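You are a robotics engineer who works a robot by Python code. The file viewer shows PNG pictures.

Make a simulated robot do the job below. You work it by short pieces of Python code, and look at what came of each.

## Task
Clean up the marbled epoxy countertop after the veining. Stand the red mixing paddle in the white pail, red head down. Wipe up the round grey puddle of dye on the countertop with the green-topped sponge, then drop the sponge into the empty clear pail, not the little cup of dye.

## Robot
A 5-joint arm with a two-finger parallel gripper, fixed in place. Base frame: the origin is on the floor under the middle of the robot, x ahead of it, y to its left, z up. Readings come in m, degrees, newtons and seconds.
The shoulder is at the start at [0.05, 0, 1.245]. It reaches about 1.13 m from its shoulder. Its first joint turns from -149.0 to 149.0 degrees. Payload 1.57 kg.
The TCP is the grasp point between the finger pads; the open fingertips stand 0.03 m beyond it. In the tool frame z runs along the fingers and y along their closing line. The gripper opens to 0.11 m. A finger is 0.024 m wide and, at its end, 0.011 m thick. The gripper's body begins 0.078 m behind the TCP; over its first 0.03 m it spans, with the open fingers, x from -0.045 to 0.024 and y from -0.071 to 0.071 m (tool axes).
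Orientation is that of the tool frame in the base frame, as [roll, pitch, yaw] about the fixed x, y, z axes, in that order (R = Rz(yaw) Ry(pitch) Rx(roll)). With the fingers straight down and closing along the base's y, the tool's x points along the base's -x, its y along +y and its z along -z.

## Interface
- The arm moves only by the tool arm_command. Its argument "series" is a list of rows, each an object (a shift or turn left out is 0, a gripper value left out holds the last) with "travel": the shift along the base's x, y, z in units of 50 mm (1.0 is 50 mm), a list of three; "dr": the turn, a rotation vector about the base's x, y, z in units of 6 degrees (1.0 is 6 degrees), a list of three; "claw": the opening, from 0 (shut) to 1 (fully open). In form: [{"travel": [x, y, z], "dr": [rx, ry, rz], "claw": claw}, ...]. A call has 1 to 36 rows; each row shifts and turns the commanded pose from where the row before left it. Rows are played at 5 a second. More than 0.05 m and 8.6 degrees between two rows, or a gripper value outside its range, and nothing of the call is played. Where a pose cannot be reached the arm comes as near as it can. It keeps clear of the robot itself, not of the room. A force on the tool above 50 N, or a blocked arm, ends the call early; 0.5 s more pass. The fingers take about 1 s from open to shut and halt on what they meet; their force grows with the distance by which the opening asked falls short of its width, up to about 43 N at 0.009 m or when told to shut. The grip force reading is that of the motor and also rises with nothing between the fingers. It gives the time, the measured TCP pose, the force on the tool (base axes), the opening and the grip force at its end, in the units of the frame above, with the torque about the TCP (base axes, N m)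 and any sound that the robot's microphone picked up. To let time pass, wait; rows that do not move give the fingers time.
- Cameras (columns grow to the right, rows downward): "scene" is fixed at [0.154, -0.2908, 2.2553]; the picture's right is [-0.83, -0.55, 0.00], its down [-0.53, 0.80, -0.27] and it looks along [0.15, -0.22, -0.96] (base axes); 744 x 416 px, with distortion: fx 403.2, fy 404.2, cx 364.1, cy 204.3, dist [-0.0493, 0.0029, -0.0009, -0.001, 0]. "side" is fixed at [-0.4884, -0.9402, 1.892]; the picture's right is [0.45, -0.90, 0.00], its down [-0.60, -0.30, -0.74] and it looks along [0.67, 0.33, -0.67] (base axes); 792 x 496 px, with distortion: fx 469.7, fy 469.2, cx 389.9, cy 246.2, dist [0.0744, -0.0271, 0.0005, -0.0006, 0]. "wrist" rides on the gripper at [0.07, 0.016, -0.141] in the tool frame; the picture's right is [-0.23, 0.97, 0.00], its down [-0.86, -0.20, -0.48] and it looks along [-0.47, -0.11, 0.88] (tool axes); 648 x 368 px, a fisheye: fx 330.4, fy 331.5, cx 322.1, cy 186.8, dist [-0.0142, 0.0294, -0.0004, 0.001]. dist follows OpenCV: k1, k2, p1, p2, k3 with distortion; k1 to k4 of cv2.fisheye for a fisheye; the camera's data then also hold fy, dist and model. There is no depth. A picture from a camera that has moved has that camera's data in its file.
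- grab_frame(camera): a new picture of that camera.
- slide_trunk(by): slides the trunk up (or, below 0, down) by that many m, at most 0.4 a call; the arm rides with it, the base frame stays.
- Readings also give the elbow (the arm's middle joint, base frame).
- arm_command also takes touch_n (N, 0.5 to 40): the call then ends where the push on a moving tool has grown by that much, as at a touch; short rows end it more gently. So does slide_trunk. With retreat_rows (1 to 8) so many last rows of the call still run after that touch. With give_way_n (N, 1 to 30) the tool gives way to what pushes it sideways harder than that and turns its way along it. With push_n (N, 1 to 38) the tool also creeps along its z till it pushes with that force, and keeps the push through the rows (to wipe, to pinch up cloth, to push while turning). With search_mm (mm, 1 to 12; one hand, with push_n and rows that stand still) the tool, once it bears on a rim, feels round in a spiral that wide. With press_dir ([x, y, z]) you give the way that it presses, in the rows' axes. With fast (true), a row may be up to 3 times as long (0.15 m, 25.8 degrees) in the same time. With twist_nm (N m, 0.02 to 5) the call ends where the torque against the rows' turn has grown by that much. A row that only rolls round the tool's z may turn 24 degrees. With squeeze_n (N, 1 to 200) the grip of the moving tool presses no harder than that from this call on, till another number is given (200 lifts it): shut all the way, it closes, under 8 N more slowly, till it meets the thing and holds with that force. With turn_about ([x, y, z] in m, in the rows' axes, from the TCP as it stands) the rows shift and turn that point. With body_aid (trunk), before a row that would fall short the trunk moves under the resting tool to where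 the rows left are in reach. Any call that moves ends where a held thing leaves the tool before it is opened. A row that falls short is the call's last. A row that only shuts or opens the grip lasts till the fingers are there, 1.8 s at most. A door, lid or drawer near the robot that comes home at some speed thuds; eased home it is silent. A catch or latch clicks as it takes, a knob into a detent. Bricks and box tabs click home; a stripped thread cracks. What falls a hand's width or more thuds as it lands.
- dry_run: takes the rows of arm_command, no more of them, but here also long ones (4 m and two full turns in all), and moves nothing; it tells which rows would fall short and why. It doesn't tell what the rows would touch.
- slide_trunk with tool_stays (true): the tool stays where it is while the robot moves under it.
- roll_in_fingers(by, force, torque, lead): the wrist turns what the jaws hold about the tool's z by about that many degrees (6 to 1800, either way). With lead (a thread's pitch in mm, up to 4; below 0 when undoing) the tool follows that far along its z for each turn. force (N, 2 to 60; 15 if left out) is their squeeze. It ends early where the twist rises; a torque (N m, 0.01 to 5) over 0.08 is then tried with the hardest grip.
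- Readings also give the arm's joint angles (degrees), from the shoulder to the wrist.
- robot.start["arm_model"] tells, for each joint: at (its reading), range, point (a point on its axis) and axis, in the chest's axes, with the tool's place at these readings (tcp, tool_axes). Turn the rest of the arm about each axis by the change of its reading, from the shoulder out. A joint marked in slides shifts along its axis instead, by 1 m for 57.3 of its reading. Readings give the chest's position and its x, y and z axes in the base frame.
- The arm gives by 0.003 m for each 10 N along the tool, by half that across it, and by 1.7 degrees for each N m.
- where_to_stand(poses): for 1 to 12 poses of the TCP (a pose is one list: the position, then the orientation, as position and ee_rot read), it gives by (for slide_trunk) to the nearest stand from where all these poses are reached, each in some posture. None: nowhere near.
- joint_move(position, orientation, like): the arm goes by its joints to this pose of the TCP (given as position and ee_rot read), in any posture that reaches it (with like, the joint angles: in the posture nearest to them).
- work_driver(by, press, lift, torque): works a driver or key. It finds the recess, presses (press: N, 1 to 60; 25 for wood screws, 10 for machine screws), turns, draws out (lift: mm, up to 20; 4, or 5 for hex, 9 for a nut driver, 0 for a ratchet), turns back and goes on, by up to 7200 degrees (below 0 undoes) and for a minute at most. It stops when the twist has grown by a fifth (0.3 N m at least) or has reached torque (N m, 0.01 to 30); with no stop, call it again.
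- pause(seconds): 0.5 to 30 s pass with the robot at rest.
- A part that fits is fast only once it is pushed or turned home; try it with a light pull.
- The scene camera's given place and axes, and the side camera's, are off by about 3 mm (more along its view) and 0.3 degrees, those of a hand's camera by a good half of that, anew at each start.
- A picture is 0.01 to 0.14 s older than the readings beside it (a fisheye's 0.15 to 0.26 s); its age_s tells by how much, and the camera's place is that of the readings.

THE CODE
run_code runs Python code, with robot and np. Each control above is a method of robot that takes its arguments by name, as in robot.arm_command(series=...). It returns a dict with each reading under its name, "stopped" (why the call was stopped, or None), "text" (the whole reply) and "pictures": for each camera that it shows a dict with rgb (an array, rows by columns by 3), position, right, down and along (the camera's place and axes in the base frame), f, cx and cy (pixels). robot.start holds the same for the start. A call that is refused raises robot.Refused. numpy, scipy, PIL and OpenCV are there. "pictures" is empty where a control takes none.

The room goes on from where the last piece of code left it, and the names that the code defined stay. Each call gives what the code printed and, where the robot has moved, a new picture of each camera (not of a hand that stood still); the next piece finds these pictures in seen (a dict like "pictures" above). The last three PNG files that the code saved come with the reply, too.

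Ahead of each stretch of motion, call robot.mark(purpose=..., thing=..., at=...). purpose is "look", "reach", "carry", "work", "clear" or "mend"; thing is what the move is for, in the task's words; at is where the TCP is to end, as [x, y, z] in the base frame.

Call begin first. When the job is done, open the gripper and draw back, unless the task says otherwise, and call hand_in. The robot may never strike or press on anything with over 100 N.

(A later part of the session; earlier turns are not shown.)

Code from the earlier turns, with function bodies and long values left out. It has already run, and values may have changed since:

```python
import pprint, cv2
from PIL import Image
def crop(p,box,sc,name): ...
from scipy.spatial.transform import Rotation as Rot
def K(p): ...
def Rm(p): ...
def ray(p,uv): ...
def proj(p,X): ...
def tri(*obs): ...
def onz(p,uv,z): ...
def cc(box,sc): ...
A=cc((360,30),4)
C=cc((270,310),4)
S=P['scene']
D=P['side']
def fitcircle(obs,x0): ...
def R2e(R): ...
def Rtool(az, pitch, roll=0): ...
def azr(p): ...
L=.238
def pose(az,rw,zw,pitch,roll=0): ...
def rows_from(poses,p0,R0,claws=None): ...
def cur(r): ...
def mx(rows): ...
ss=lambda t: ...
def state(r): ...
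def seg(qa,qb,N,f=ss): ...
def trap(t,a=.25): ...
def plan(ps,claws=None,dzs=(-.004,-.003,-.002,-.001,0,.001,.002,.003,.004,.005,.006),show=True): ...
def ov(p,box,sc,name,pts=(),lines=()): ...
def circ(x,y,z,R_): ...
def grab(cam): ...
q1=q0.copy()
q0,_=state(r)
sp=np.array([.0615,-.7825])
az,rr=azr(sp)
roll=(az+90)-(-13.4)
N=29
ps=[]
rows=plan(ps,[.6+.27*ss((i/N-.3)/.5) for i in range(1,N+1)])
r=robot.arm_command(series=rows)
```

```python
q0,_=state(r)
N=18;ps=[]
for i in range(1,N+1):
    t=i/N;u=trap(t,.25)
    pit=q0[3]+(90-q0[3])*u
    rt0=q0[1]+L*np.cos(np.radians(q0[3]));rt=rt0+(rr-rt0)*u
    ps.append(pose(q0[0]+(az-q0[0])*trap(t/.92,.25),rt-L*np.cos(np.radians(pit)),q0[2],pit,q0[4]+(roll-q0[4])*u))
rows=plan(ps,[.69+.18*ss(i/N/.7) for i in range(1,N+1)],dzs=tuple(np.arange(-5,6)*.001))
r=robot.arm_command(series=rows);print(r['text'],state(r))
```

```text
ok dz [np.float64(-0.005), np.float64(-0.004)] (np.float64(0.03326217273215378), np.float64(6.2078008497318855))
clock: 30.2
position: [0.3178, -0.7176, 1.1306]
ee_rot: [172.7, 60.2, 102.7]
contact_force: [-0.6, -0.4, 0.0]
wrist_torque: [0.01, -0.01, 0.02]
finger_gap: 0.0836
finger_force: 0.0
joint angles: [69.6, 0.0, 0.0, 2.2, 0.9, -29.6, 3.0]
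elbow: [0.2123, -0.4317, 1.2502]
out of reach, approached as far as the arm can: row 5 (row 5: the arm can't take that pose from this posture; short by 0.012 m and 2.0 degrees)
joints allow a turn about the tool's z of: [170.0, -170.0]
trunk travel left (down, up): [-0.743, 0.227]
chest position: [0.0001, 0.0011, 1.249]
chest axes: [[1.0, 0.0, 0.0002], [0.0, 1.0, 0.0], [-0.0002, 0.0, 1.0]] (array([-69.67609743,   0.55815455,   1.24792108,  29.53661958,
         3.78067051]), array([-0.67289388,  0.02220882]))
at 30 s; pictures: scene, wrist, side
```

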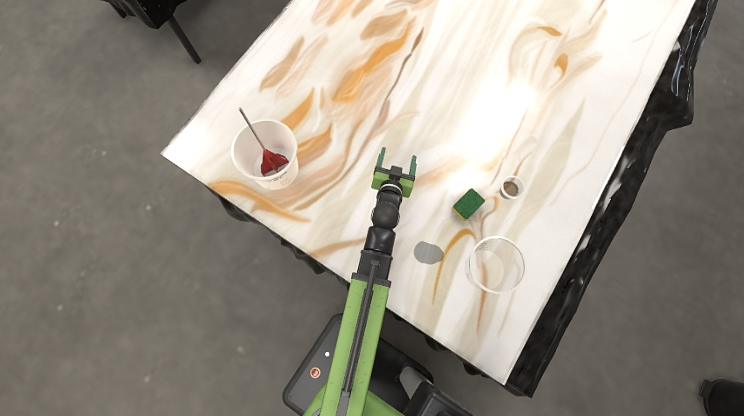

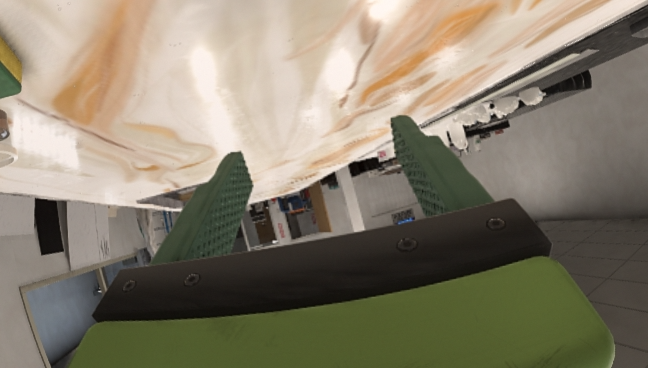

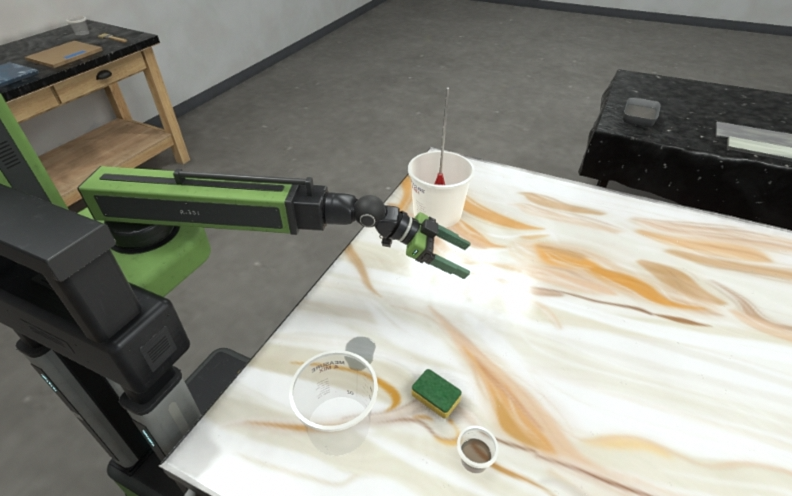

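```python
pt,Rt=pose(az,rr,1.2475,90,roll);print(pt,R2e(Rt))
try:
    r=robot.joint_move(position=pt.tolist(),orientation=R2e(Rt).tolist(),like=[-az,0,0,15,0,-90,roll]);print(r['text'],state(r))
except robot.Refused as e: print('refused',e)
```

```text
[ 0.0621 -0.7805  1.0095] [180.    0.   76.6]
clock: 32.4
position: [0.0614, -0.7797, 1.0101]
ee_rot: [179.8, 0.0, 76.4]
contact_force: [0.6, -0.2, 0.6]
wrist_torque: [0.01, -0.02, 0.0]
finger_gap: 0.0836
finger_force: 0.0
joint angles: [89.2, 0.0, 0.0, 14.9, 0.2, -89.9, 14.4]
elbow: [0.0592, -0.6824, 1.2496]
trunk travel left (down, up): [-0.743, 0.227]
chest position: [-0.0, 0.0011, 1.2486]
chest axes: [[1.0, 0.0, 0.0002], [0.0, 1.0, 0.0], [-0.0002, 0.0, 1.0]] (array([-89.17631844,   0.7785851 ,   1.24809855,  89.95018177,
        14.423752  ]), array([-0.19267201,  0.02438073]))
at 32 s; pictures: scene, wrist, side
```

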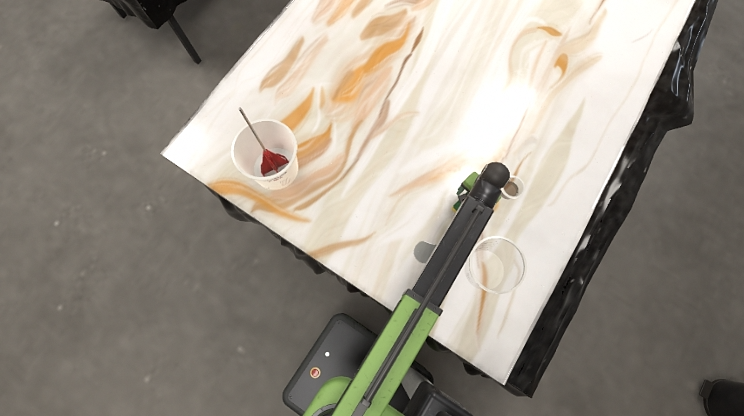

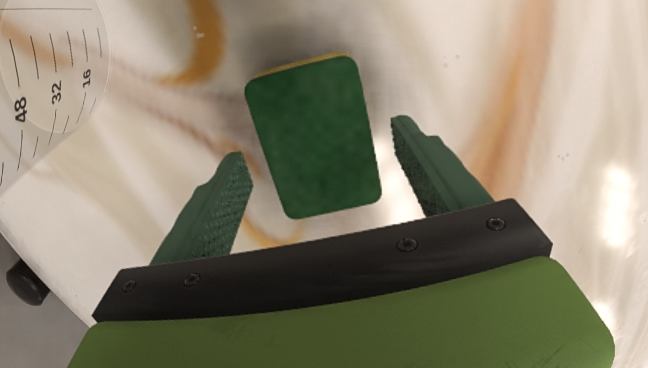

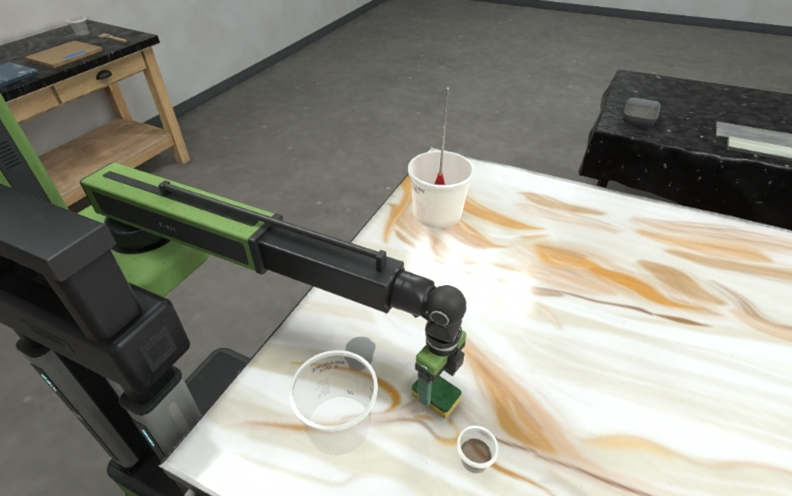

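```python
W=seen['wrist'];p,R=cur(r)
cs=[(241,82),(356,52),(384,201),(288,222)]
for z in (.96,.966,.972):
    X=np.array([onz(W,u,z) for u in cs]);print(z,((X-p)@R).round(4).tolist(),X.mean(0).round(4))
print(tri((W,cs[0]),(S,A(424,760)),(D,C(565,311))),tri((W,cs[1]),(S,A(370,706)),(D,C(632,233))),tri((W,cs[2]),(S,A(447,631)),(D,C(770,325))),tri((W,cs[3]),(S,A(501,683)),(D,C(702,411))))
g=r['finger_gap']/2
pts=[p+R@[sx*.012,sy*g,.03] for sy in(-1,1) for sx in (-1,1)]
ov(W,(200,30,460,260),4,'a.png',pts)
X=np.array([onz(W,u,.966) for u in cs]);X=np.vstack([X,X[:1]])
ov(seen['side'],(395,340,485,430),10,'b.png',[p+R@[sx*.012,sy*(g+.011),.03] for sy in(-1,1) for sx in (-1,1)],[X,X-[0,0,.031]])
```

```text
0.96 [[0.0461, -0.0373, 0.05], [0.0471, 0.0319, 0.0502], [-0.0537, 0.0322, 0.0502], [-0.0552, -0.0364, 0.05]] [ 0.0583 -0.783   0.96  ]
0.966 [[0.0468, -0.0355, 0.044], [0.0477, 0.0315, 0.0442], [-0.0499, 0.0317, 0.0442], [-0.0513, -0.0347, 0.044]] [ 0.0594 -0.7809  0.966 ]
0.972 [[0.0475, -0.0338, 0.038], [0.0484, 0.031, 0.0382], [-0.046, 0.0312, 0.0382], [-0.0474, -0.033, 0.038]] [ 0.0605 -0.7789  0.972 ]
(array([ 0.0404, -0.7285,  0.9666]), [5.82, 1.13, 0.78]) (array([ 0.1031, -0.7431,  0.9653]), [4.05, 0.89, 0.57]) (array([ 0.0812, -0.8347,  0.9689]), [1.25, 0.82, 0.87]) (array([ 0.0189, -0.8199,  0.9695]), [2.48, 1.28, 1.3])
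at 32 s; pictures: a.png, b.png
```

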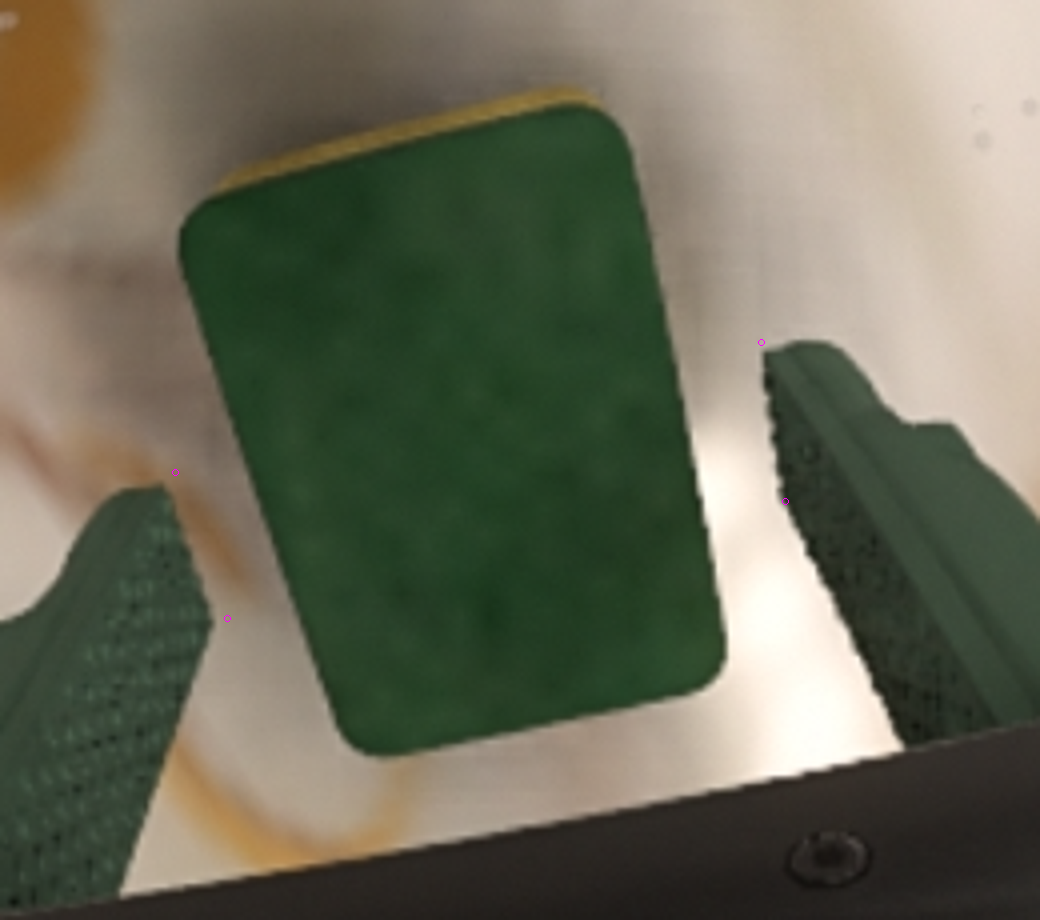

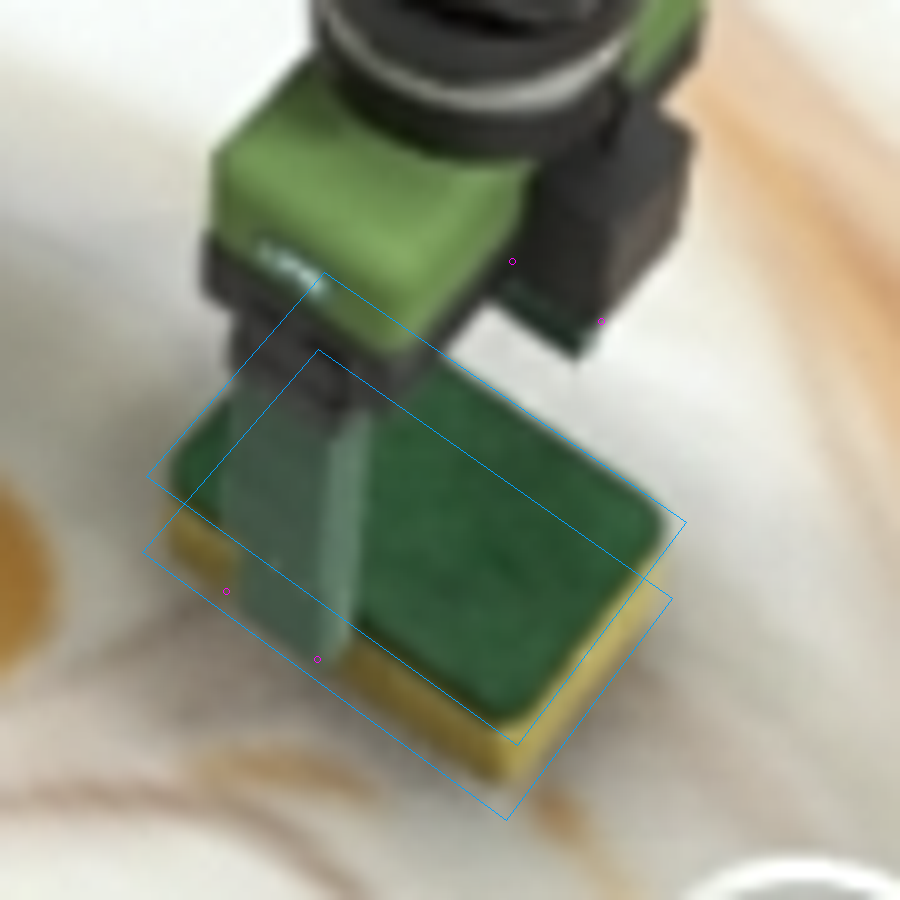

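```python
r=robot.slide_trunk(by=-.034);print(r['text'])
if not r['stopped'] and abs(r['contact_force'][2])<3:
    r=robot.arm_command(series=[{'claw':0}],squeeze_n=22);print(r['text'])
```

```text
clock: 33.3
position: [0.0621, -0.7808, 0.9758]
ee_rot: [179.9, 0.0, 76.5]
contact_force: [-0.4, 0.0, -0.3]
wrist_torque: [0.02, -0.01, 0.01]
finger_gap: 0.0836
finger_force: 0.0
joint angles: [89.1, 0.0, 0.0, 14.9, 0.1, -90.0, 14.3]
elbow: [0.0617, -0.6815, 1.2157]
trunk travel left (down, up): [-0.709, 0.261]
chest position: [0.0003, 0.0004, 1.213]
chest axes: [[1.0, 0.0, 0.0002], [0.0, 1.0, 0.0], [-0.0002, 0.0, 1.0]]
clock: 36.5
position: [0.0623, -0.7801, 0.9761]
ee_rot: [179.8, 0.0, 76.5]
contact_force: [0.3, -0.1, 1.3]
mean force: [-0.13, 0.02, 0.99]
wrist_torque: [0.0, 0.01, -0.02]
finger_gap: 0.0319
finger_force: 13.3
joint angles: [89.2, 0.0, 0.0, 14.9, 0.2, -89.9, 14.3]
elbow: [0.0599, -0.6799, 1.2148]
joints allow a turn about the tool's z of: [150.0, -180.0]
trunk travel left (down, up): [-0.709, 0.261]
chest position: [0.0003, 0.0006, 1.2133]
chest axes: [[1.0, 0.0, 0.0003], [0.0, 1.0, -0.0001], [-0.0003, 0.0001, 1.0]]
at 37 s; pictures: scene, wrist, side
```

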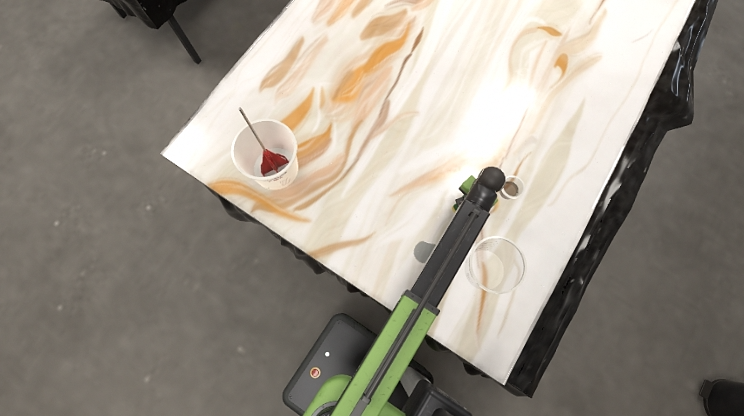

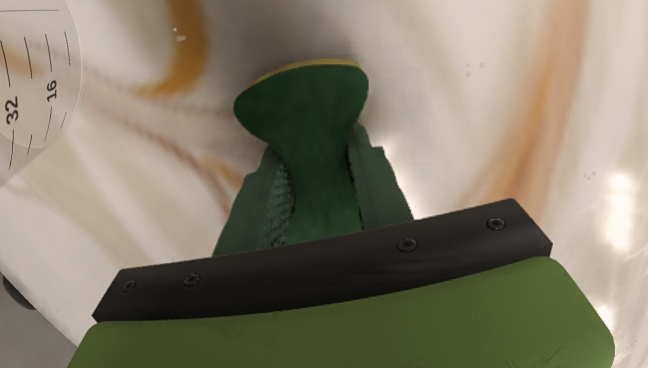

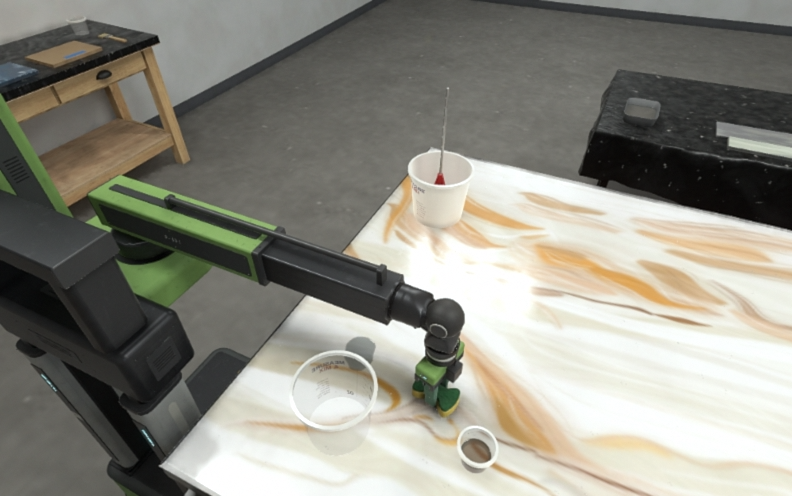

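```python
g=robot.grab_frame(camera='side');print(g['text'])
ov(g['pictures']['side'],(395,340,485,430),10,'b.png')
ov(grab('wrist'),(200,30,460,260),4,'a.png')
```

```text
taken
at 37 s; pictures: b.png, a.png
```

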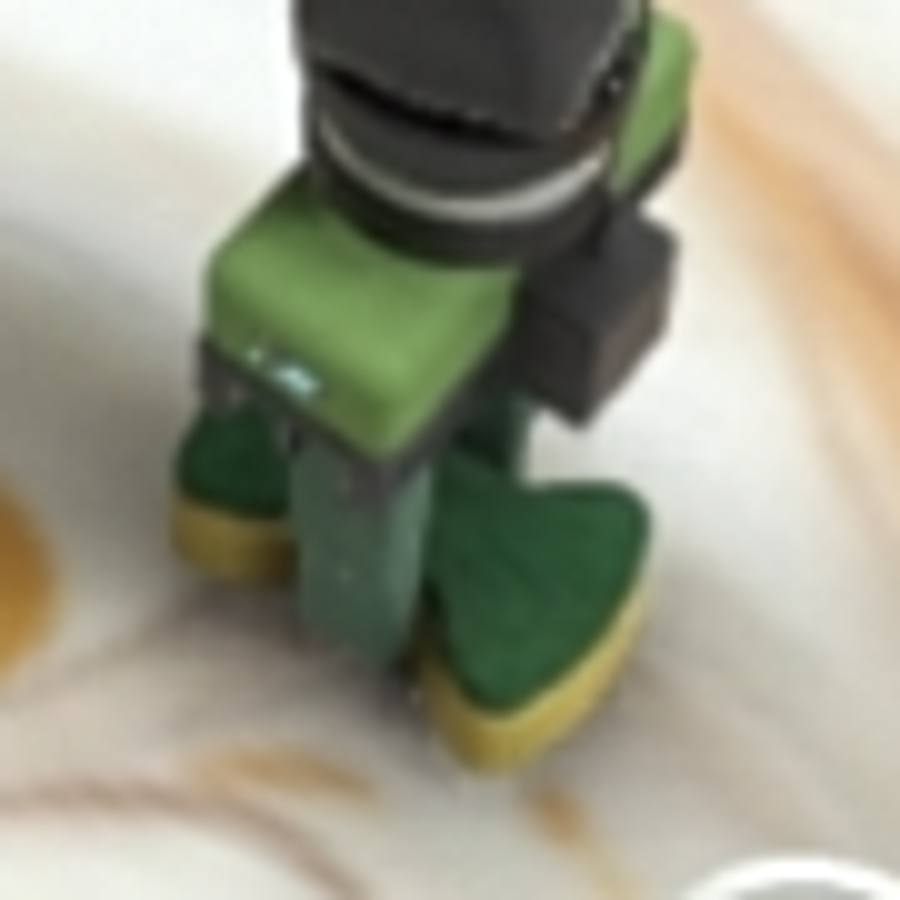

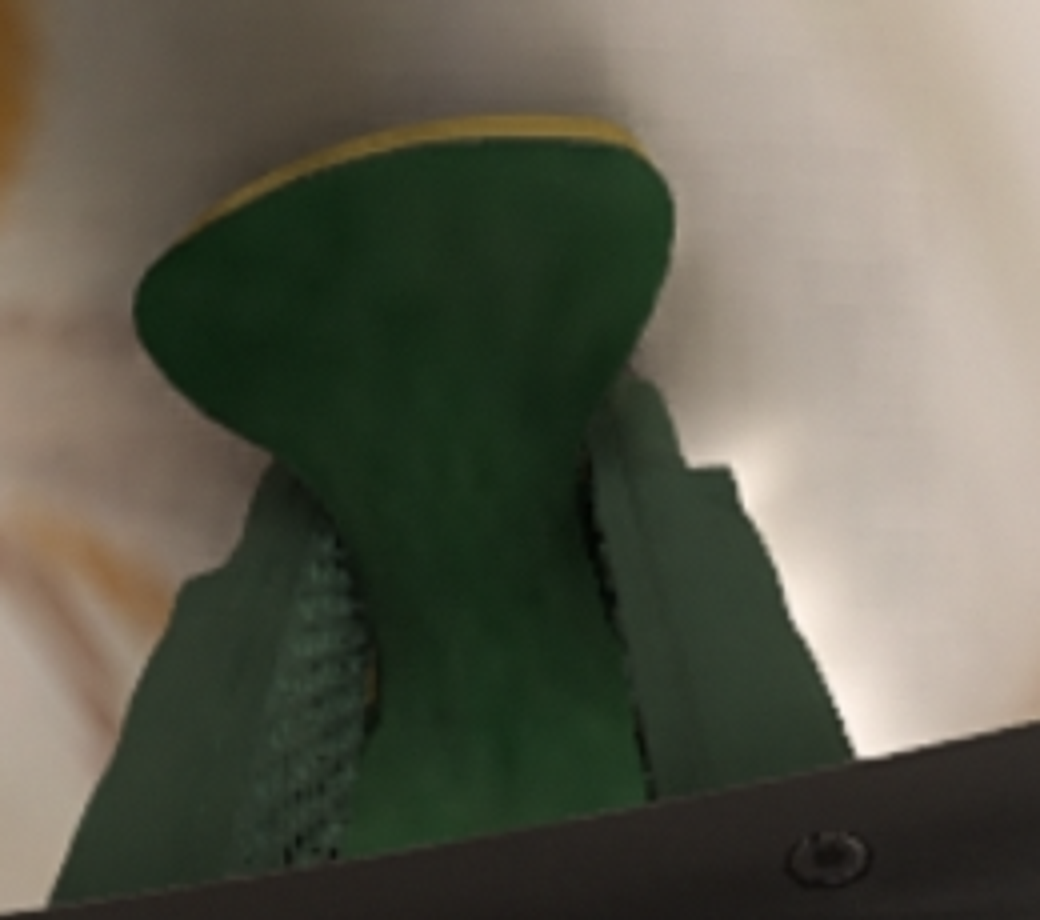

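```python
pc=np.array([.088,-.575]);th=np.radians(18);U=np.array([np.cos(th),np.sin(th)]);V=np.array([-np.sin(th),np.cos(th)])
def uv(u,v): return pc+u*U+v*V
def clr(p,R):
    d=(np.array([-.092,-.624,p[2]])-p)@R
    return np.hypot(d[0]-np.clip(d[0],-.05,.03),d[1]-np.clip(d[1],-.075,.075))-.087
st=uv(.085,-.022)
robot.mark(purpose='carry',thing='green-topped sponge',at=[*st.tolist(),.974])
r=robot.slide_trunk(by=.025);print(r['text'])
p0,R0=cur(r);yaw0=r['ee_rot'][2]
N=12;ps=[]
for i in range(1,N+1):
    t=trap(i/N,.3)
    ps.append((np.array([*(p0[:2]+(st-p0[:2])*t),p0[2]]),Rot.from_euler('z',(18-yaw0)*t,degrees=True).as_matrix()@R0))
print([round(clr(*x),3) for x in ps])
rows=plan(ps,dzs=(-.003,-.002,-.001,0,.001,.002,.003))
if rows and min(clr(*x) for x in ps)>.02 and not r['stopped']:
    r=robot.arm_command(series=rows);print(r['text'])
```

```text
clock: 37.4
position: [0.062, -0.7808, 1.0009]
ee_rot: [179.8, 0.0, 76.6]
contact_force: [0.5, 0.5, -0.4]
wrist_torque: [-0.02, -0.01, 0.02]
finger_gap: 0.0291
finger_force: 15.9
joint angles: [89.2, 0.0, 0.0, 14.9, 0.2, -89.9, 14.3]
elbow: [0.0604, -0.68, 1.2399]
trunk travel left (down, up): [-0.734, 0.236]
chest position: [-0.0004, 0.0002, 1.2393]
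chest axes: [[1.0, 0.0, 0.0002], [0.0, 1.0, 0.0], [-0.0002, 0.0, 1.0]]
[np.float64(0.052), np.float64(0.048), np.float64(0.045), np.float64(0.048), np.float64(0.043), np.float64(0.04), np.float64(0.051), np.float64(0.072), np.float64(0.098), np.float64(0.119), np.float64(0.131), np.float64(0.134)]
ok dz [-0.001, 0, 0.001, 0.002] (np.float64(0.028545396583937895), np.float64(6.976190476190483))
clock: 40.4
position: [0.1761, -0.5683, 1.0013]
ee_rot: [-179.9, -0.1, 18.0]
contact_force: [-0.3, -0.4, -0.7]
wrist_torque: [0.01, -0.01, -0.03]
finger_gap: 0.0256
finger_force: 19.3
joint angles: [77.6, 0.0, 0.0, 3.6, 0.0, -90.2, 84.4]
elbow: [0.1547, -0.4697, 1.2375]
joints allow a turn about the tool's z of: [80.0, -250.0]
trunk travel left (down, up): [-0.734, 0.236]
chest position: [-0.0004, 0.0001, 1.239]
chest axes: [[1.0, 0.0, 0.0003], [0.0, 1.0, 0.0001], [-0.0003, -0.0001, 1.0]]
at 40 s; pictures: scene, wrist, side
```

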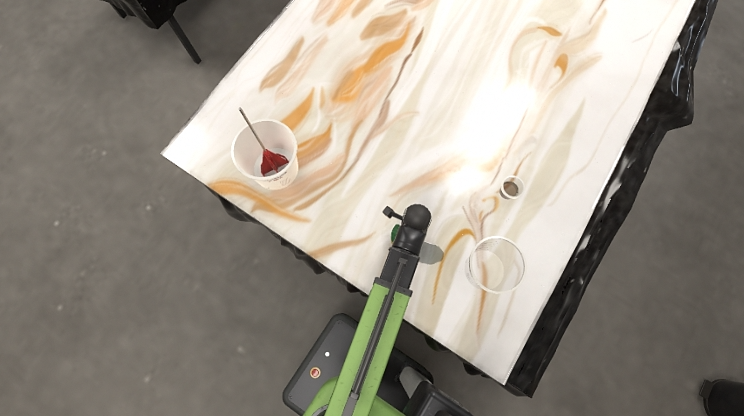

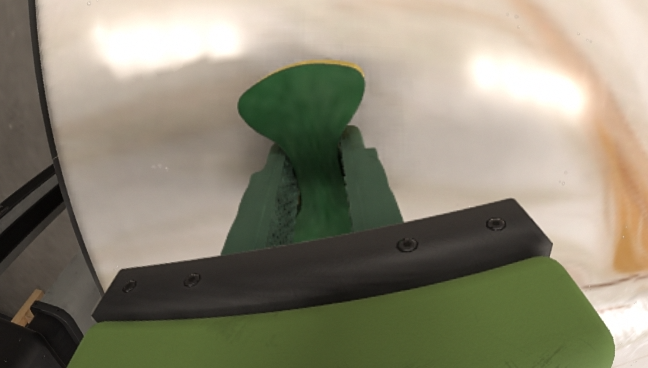

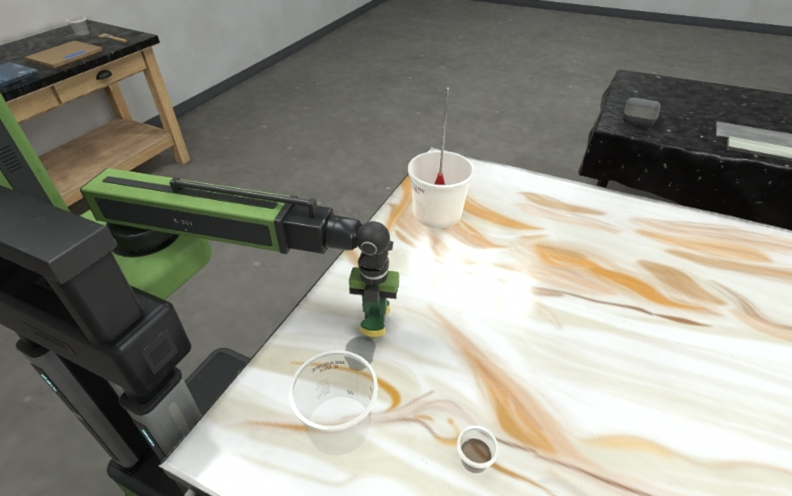

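```python
robot.mark(purpose='work',thing='grey puddle of dye',at=[*uv(.085,.024).tolist(),.973])
r=robot.slide_trunk(by=-.0285,touch_n=9);print(r['text'])
ov(grab('side'),(320,280,420,380),9,'b.png')
```

```text
clock: 43.0
position: [0.1743, -0.5688, 0.974]
ee_rot: [-180.0, -0.1, 18.1]
contact_force: [0.4, -1.0, 6.0]
wrist_torque: [-0.02, -0.04, 0.0]
finger_gap: 0.0259
finger_force: 20.2
joint angles: [77.6, 0.0, 0.0, 3.6, 0.1, -90.1, 84.3]
elbow: [0.1528, -0.4723, 1.2147]
trunk travel left (down, up): [-0.707, 0.263]
chest position: [-0.0012, 0.0006, 1.2122]
chest axes: [[1.0, 0.0, 0.0003], [0.0, 1.0, -0.0003], [-0.0003, 0.0003, 1.0]]
stopped: the force on the tool changed by as much as was asked; the commanded pose is now the measured one
at 43 s; pictures: scene, wrist, side, b.png
```

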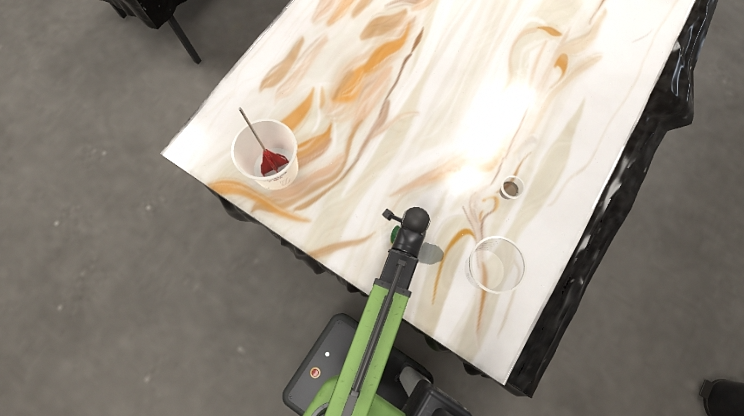

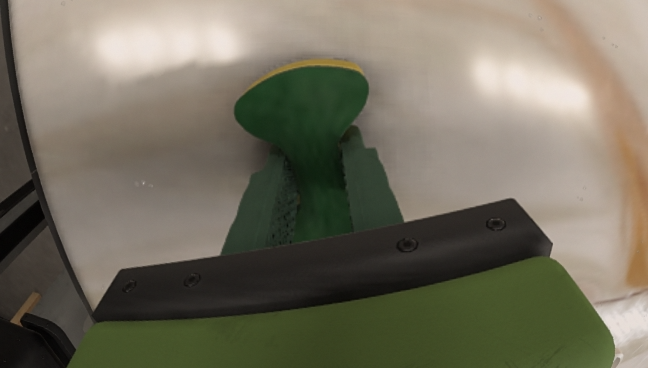

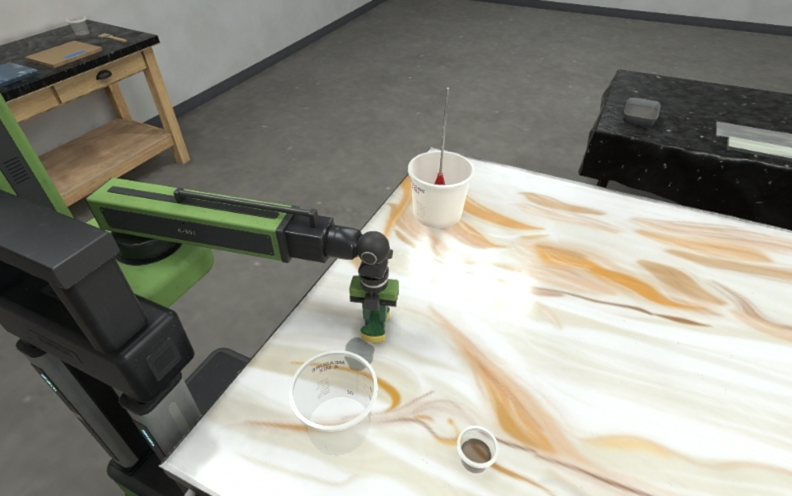

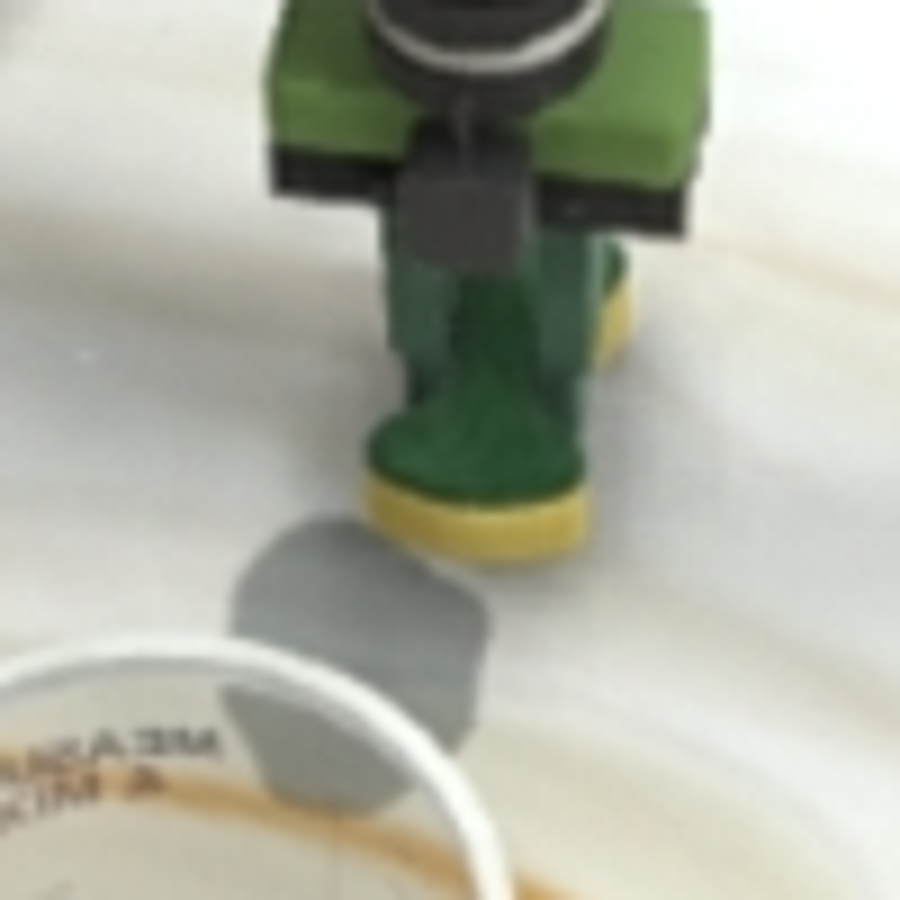

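```python
def path_uv(wps,step=.011,sm=.012):
    from scipy.ndimage import uniform_filter1d
    w=np.array(wps);d=np.r_[0,np.cumsum(np.linalg.norm(np.diff(w,axis=0),axis=1))]
    sd=np.arange(0,d[-1],.0005);x=np.c_[np.interp(sd,d,w[:,0]),np.interp(sd,d,w[:,1])]
    x=uniform_filter1d(x,int(sm/.0005),axis=0,mode='nearest')
    n=int(np.ceil(d[-1]/step));return [x[int(trap(i/n,.08)*(len(x)-1))] for i in range(1,n+1)]
p0,R0=cur(r)
xy=path_uv([p0[:2],uv(-.024,-.022),uv(-.024,.022),uv(.105,.022)])
ps=[(np.array([*x,p0[2]]),R0) for x in xy];print(len(ps),min(clr(*x) for x in ps))
rows=plan(ps,dzs=(-.003,-.002,-.001,0,.001,.002,.003))
r=robot.arm_command(series=rows);print(r['text'])
ov(grab('side'),(320,280,420,380),9,'b.png');ov(grab('scene'),(380,210,480,300),9,'a.png')
```

```text
26 0.0252917694744295
ok dz [-0.001, 0] (np.float64(0.012000000000000503), np.float64(0.0))
clock: 48.5
position: [0.1779, -0.5225, 0.975]
ee_rot: [-179.8, 0.1, 18.1]
contact_force: [-3.7, -0.8, 5.5]
wrist_torque: [-0.02, 0.08, 0.01]
finger_gap: 0.0255
finger_force: 19.3
joint angles: [76.1, 0.0, 0.0, 1.1, -0.2, -90.2, 85.8]
elbow: [0.1562, -0.4253, 1.2138]
joints allow a turn about the tool's z of: [80.0, -250.0]
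trunk travel left (down, up): [-0.707, 0.263]
chest position: [-0.0015, 0.0005, 1.2123]
chest axes: [[1.0, 0.0, 0.0005], [0.0, 1.0, -0.0002], [-0.0005, 0.0002, 1.0]]
at 48 s; pictures: scene, wrist, side, b.png, a.png
```

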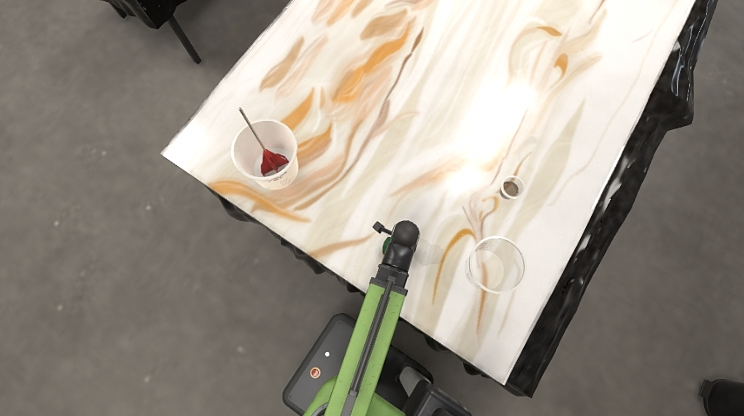

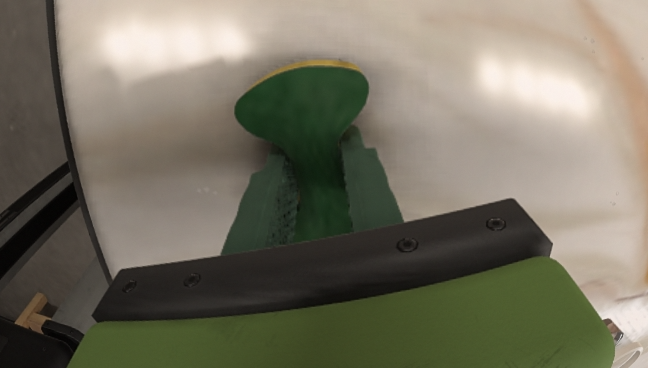

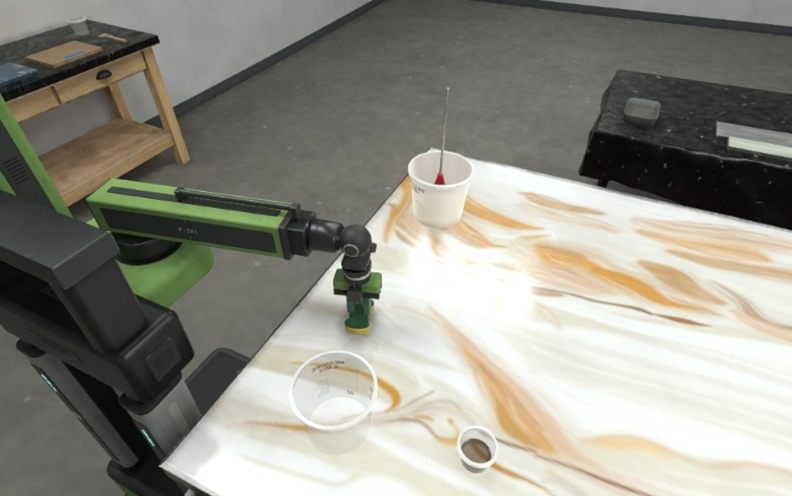

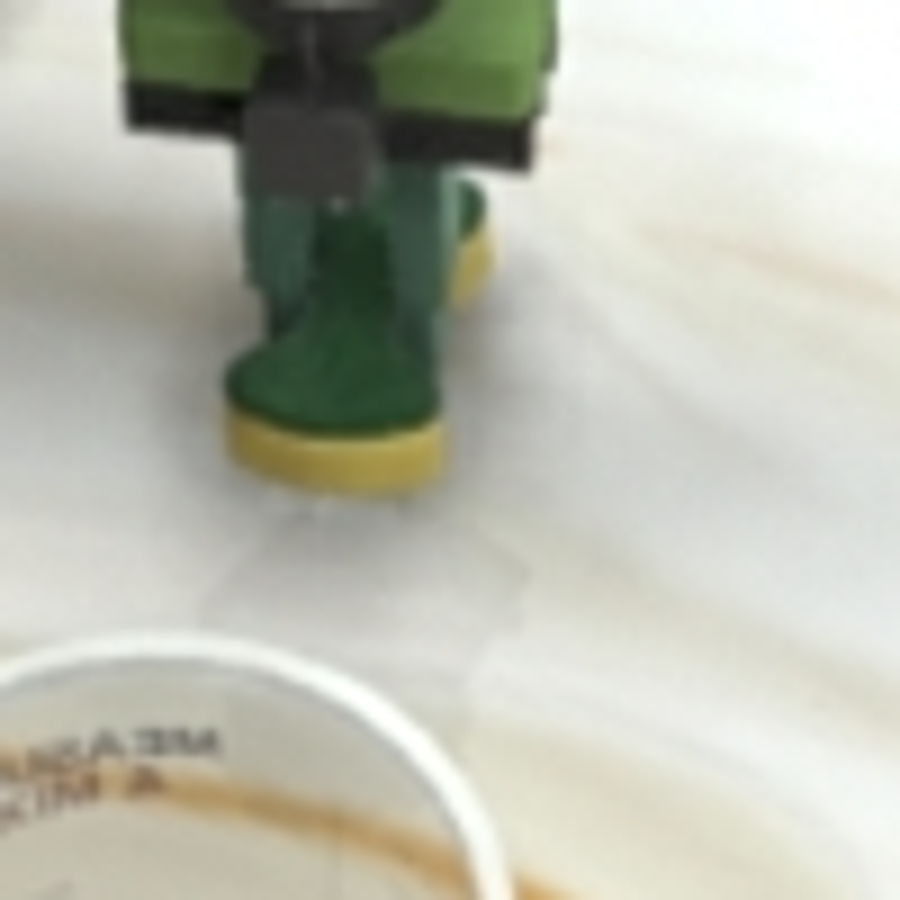

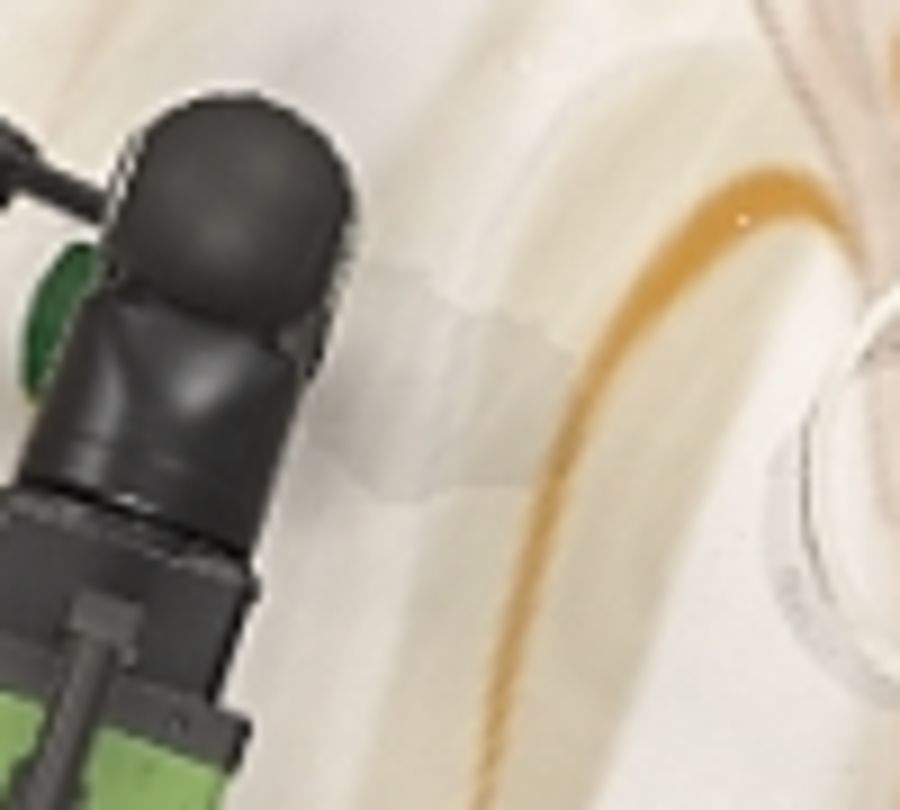

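```python
a=cc((380,210),9);b=cc((320,280),9)
f=lambda X:((X[:2]-pc)@np.c_[U,V]).round(3).tolist()
print([f(onz(S,a(*q),.937)) for q in [(370,262),(430,268),(510,320),(575,360),(560,480),(400,503),(320,450)]])
print([f(onz(D,b(*q),.937)) for q in [(195,615),(260,545),(480,535),(530,580),(520,625),(470,680)]])
def avg(cam,n=6):
    fs=[grab(cam) for _ in range(n)];p=dict(fs[0]);p['rgb']=np.mean([x['rgb'] for x in fs],0).astype(np.float32);return p
def top(p,lo=150,hi=245):
    uu,vv=np.meshgrid(np.linspace(-.13,.17,600),np.linspace(.11,-.11,440))
    X=np.c_[pc+uu.reshape(-1,1)*U+vv.reshape(-1,1)*V,np.full(uu.size,.937)]
    m=proj(p,X).astype(np.float32).reshape(440,600,2)
    im=cv2.remap(p['rgb'].astype(np.float32),m[...,0],m[...,1],cv2.INTER_CUBIC)
    return (np.clip((im-lo)/(hi-lo),0,1)*255).astype(np.uint8)
S1=avg('scene');D1=avg('side')
Image.fromarray(np.vstack([np.hstack([top(S),top(S1)]),np.hstack([top(D),top(D1)])])).save('a.png')
```

```text
[[0.036, -0.039], [0.014, -0.043], [-0.019, -0.032], [-0.045, -0.024], [-0.05, 0.02], [0.005, 0.044], [0.037, 0.033]]
[[0.005, 0.05], [0.031, 0.037], [0.043, -0.022], [0.03, -0.038], [0.015, -0.038], [-0.004, -0.028]]
at 48 s; pictures: a.png
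```

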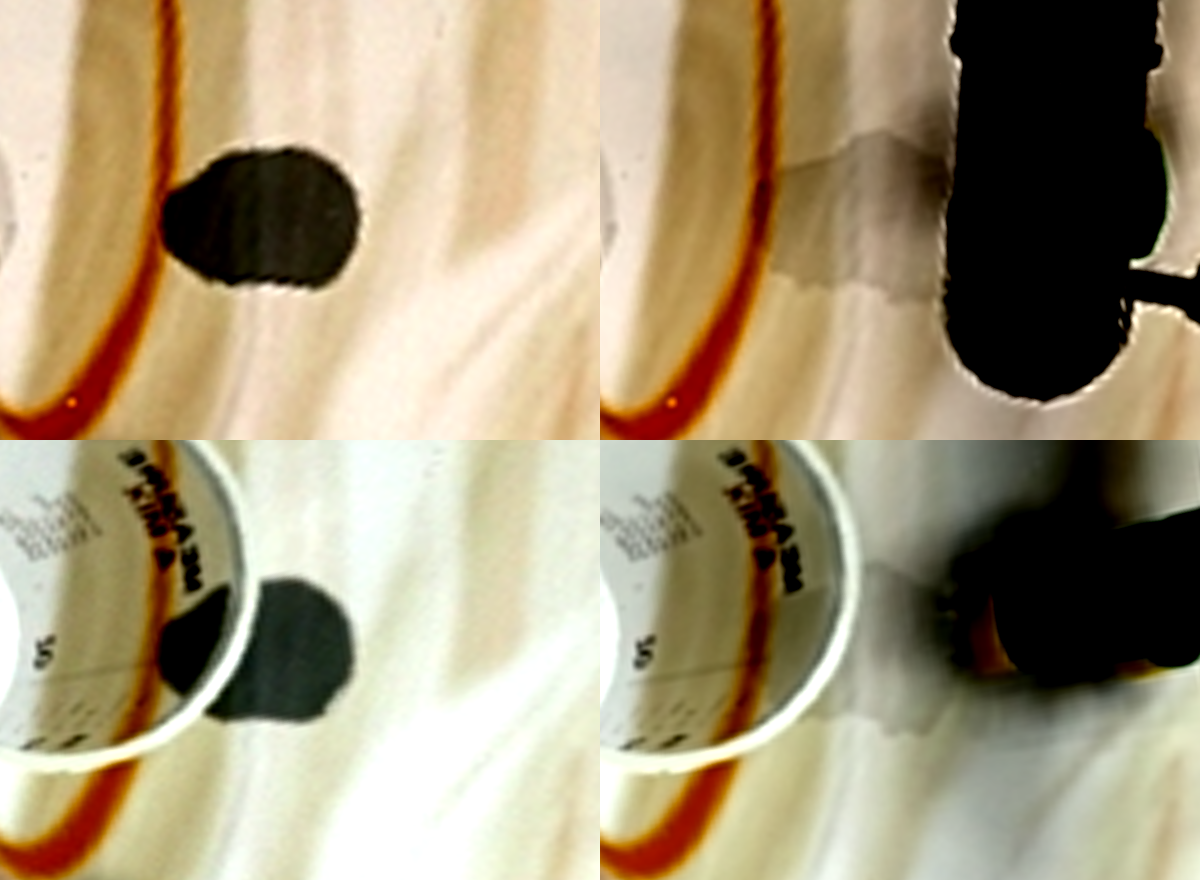

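```python
p0,R0=cur(r)
xy=path_uv([p0[:2],uv(.07,.03),uv(-.026,.03),uv(-.026,.01),uv(.065,.01),uv(.065,-.01),uv(-.026,-.01),uv(-.026,-.03),uv(.125,-.03)],step=.0152)
ps=[(np.array([*x,p0[2]]),R0) for x in xy];print(len(ps),min(clr(*x) for x in ps))
rows=plan(ps,dzs=(-.001,0,.001))
r=robot.arm_command(series=rows);print(r['text'])
S2=avg('scene');D2=avg('side')
Image.fromarray(np.vstack([np.hstack([top(S1),top(S2)]),np.hstack([top(D1),top(D2)])])).save('a.png')
ov(grab('scene'),(380,210,480,300),9,'b.png')
```

```text
35 0.023319580831964906
ok dz [-0.001, 0] (np.float64(0.016499999999999924), np.float64(0.0))
clock: 55.8
position: [0.2136, -0.5657, 0.9749]
ee_rot: [-179.9, 0.1, 18.0]
contact_force: [-2.1, -0.4, 4.4]
wrist_torque: [-0.05, 0.07, -0.01]
finger_gap: 0.0255
finger_force: 19.7
joint angles: [73.7, 0.0, 0.0, 4.0, -0.2, -90.1, 88.2]
elbow: [0.188, -0.4703, 1.2118]
joints allow a turn about the tool's z of: [80.0, -260.0]
trunk travel left (down, up): [-0.707, 0.263]
chest position: [-0.0014, 0.0005, 1.2123]
chest axes: [[1.0, 0.0, 0.0005], [0.0, 1.0, -0.0002], [-0.0005, 0.0002, 1.0]]
at 56 s; pictures: scene, wrist, side, a.png, b.png
```

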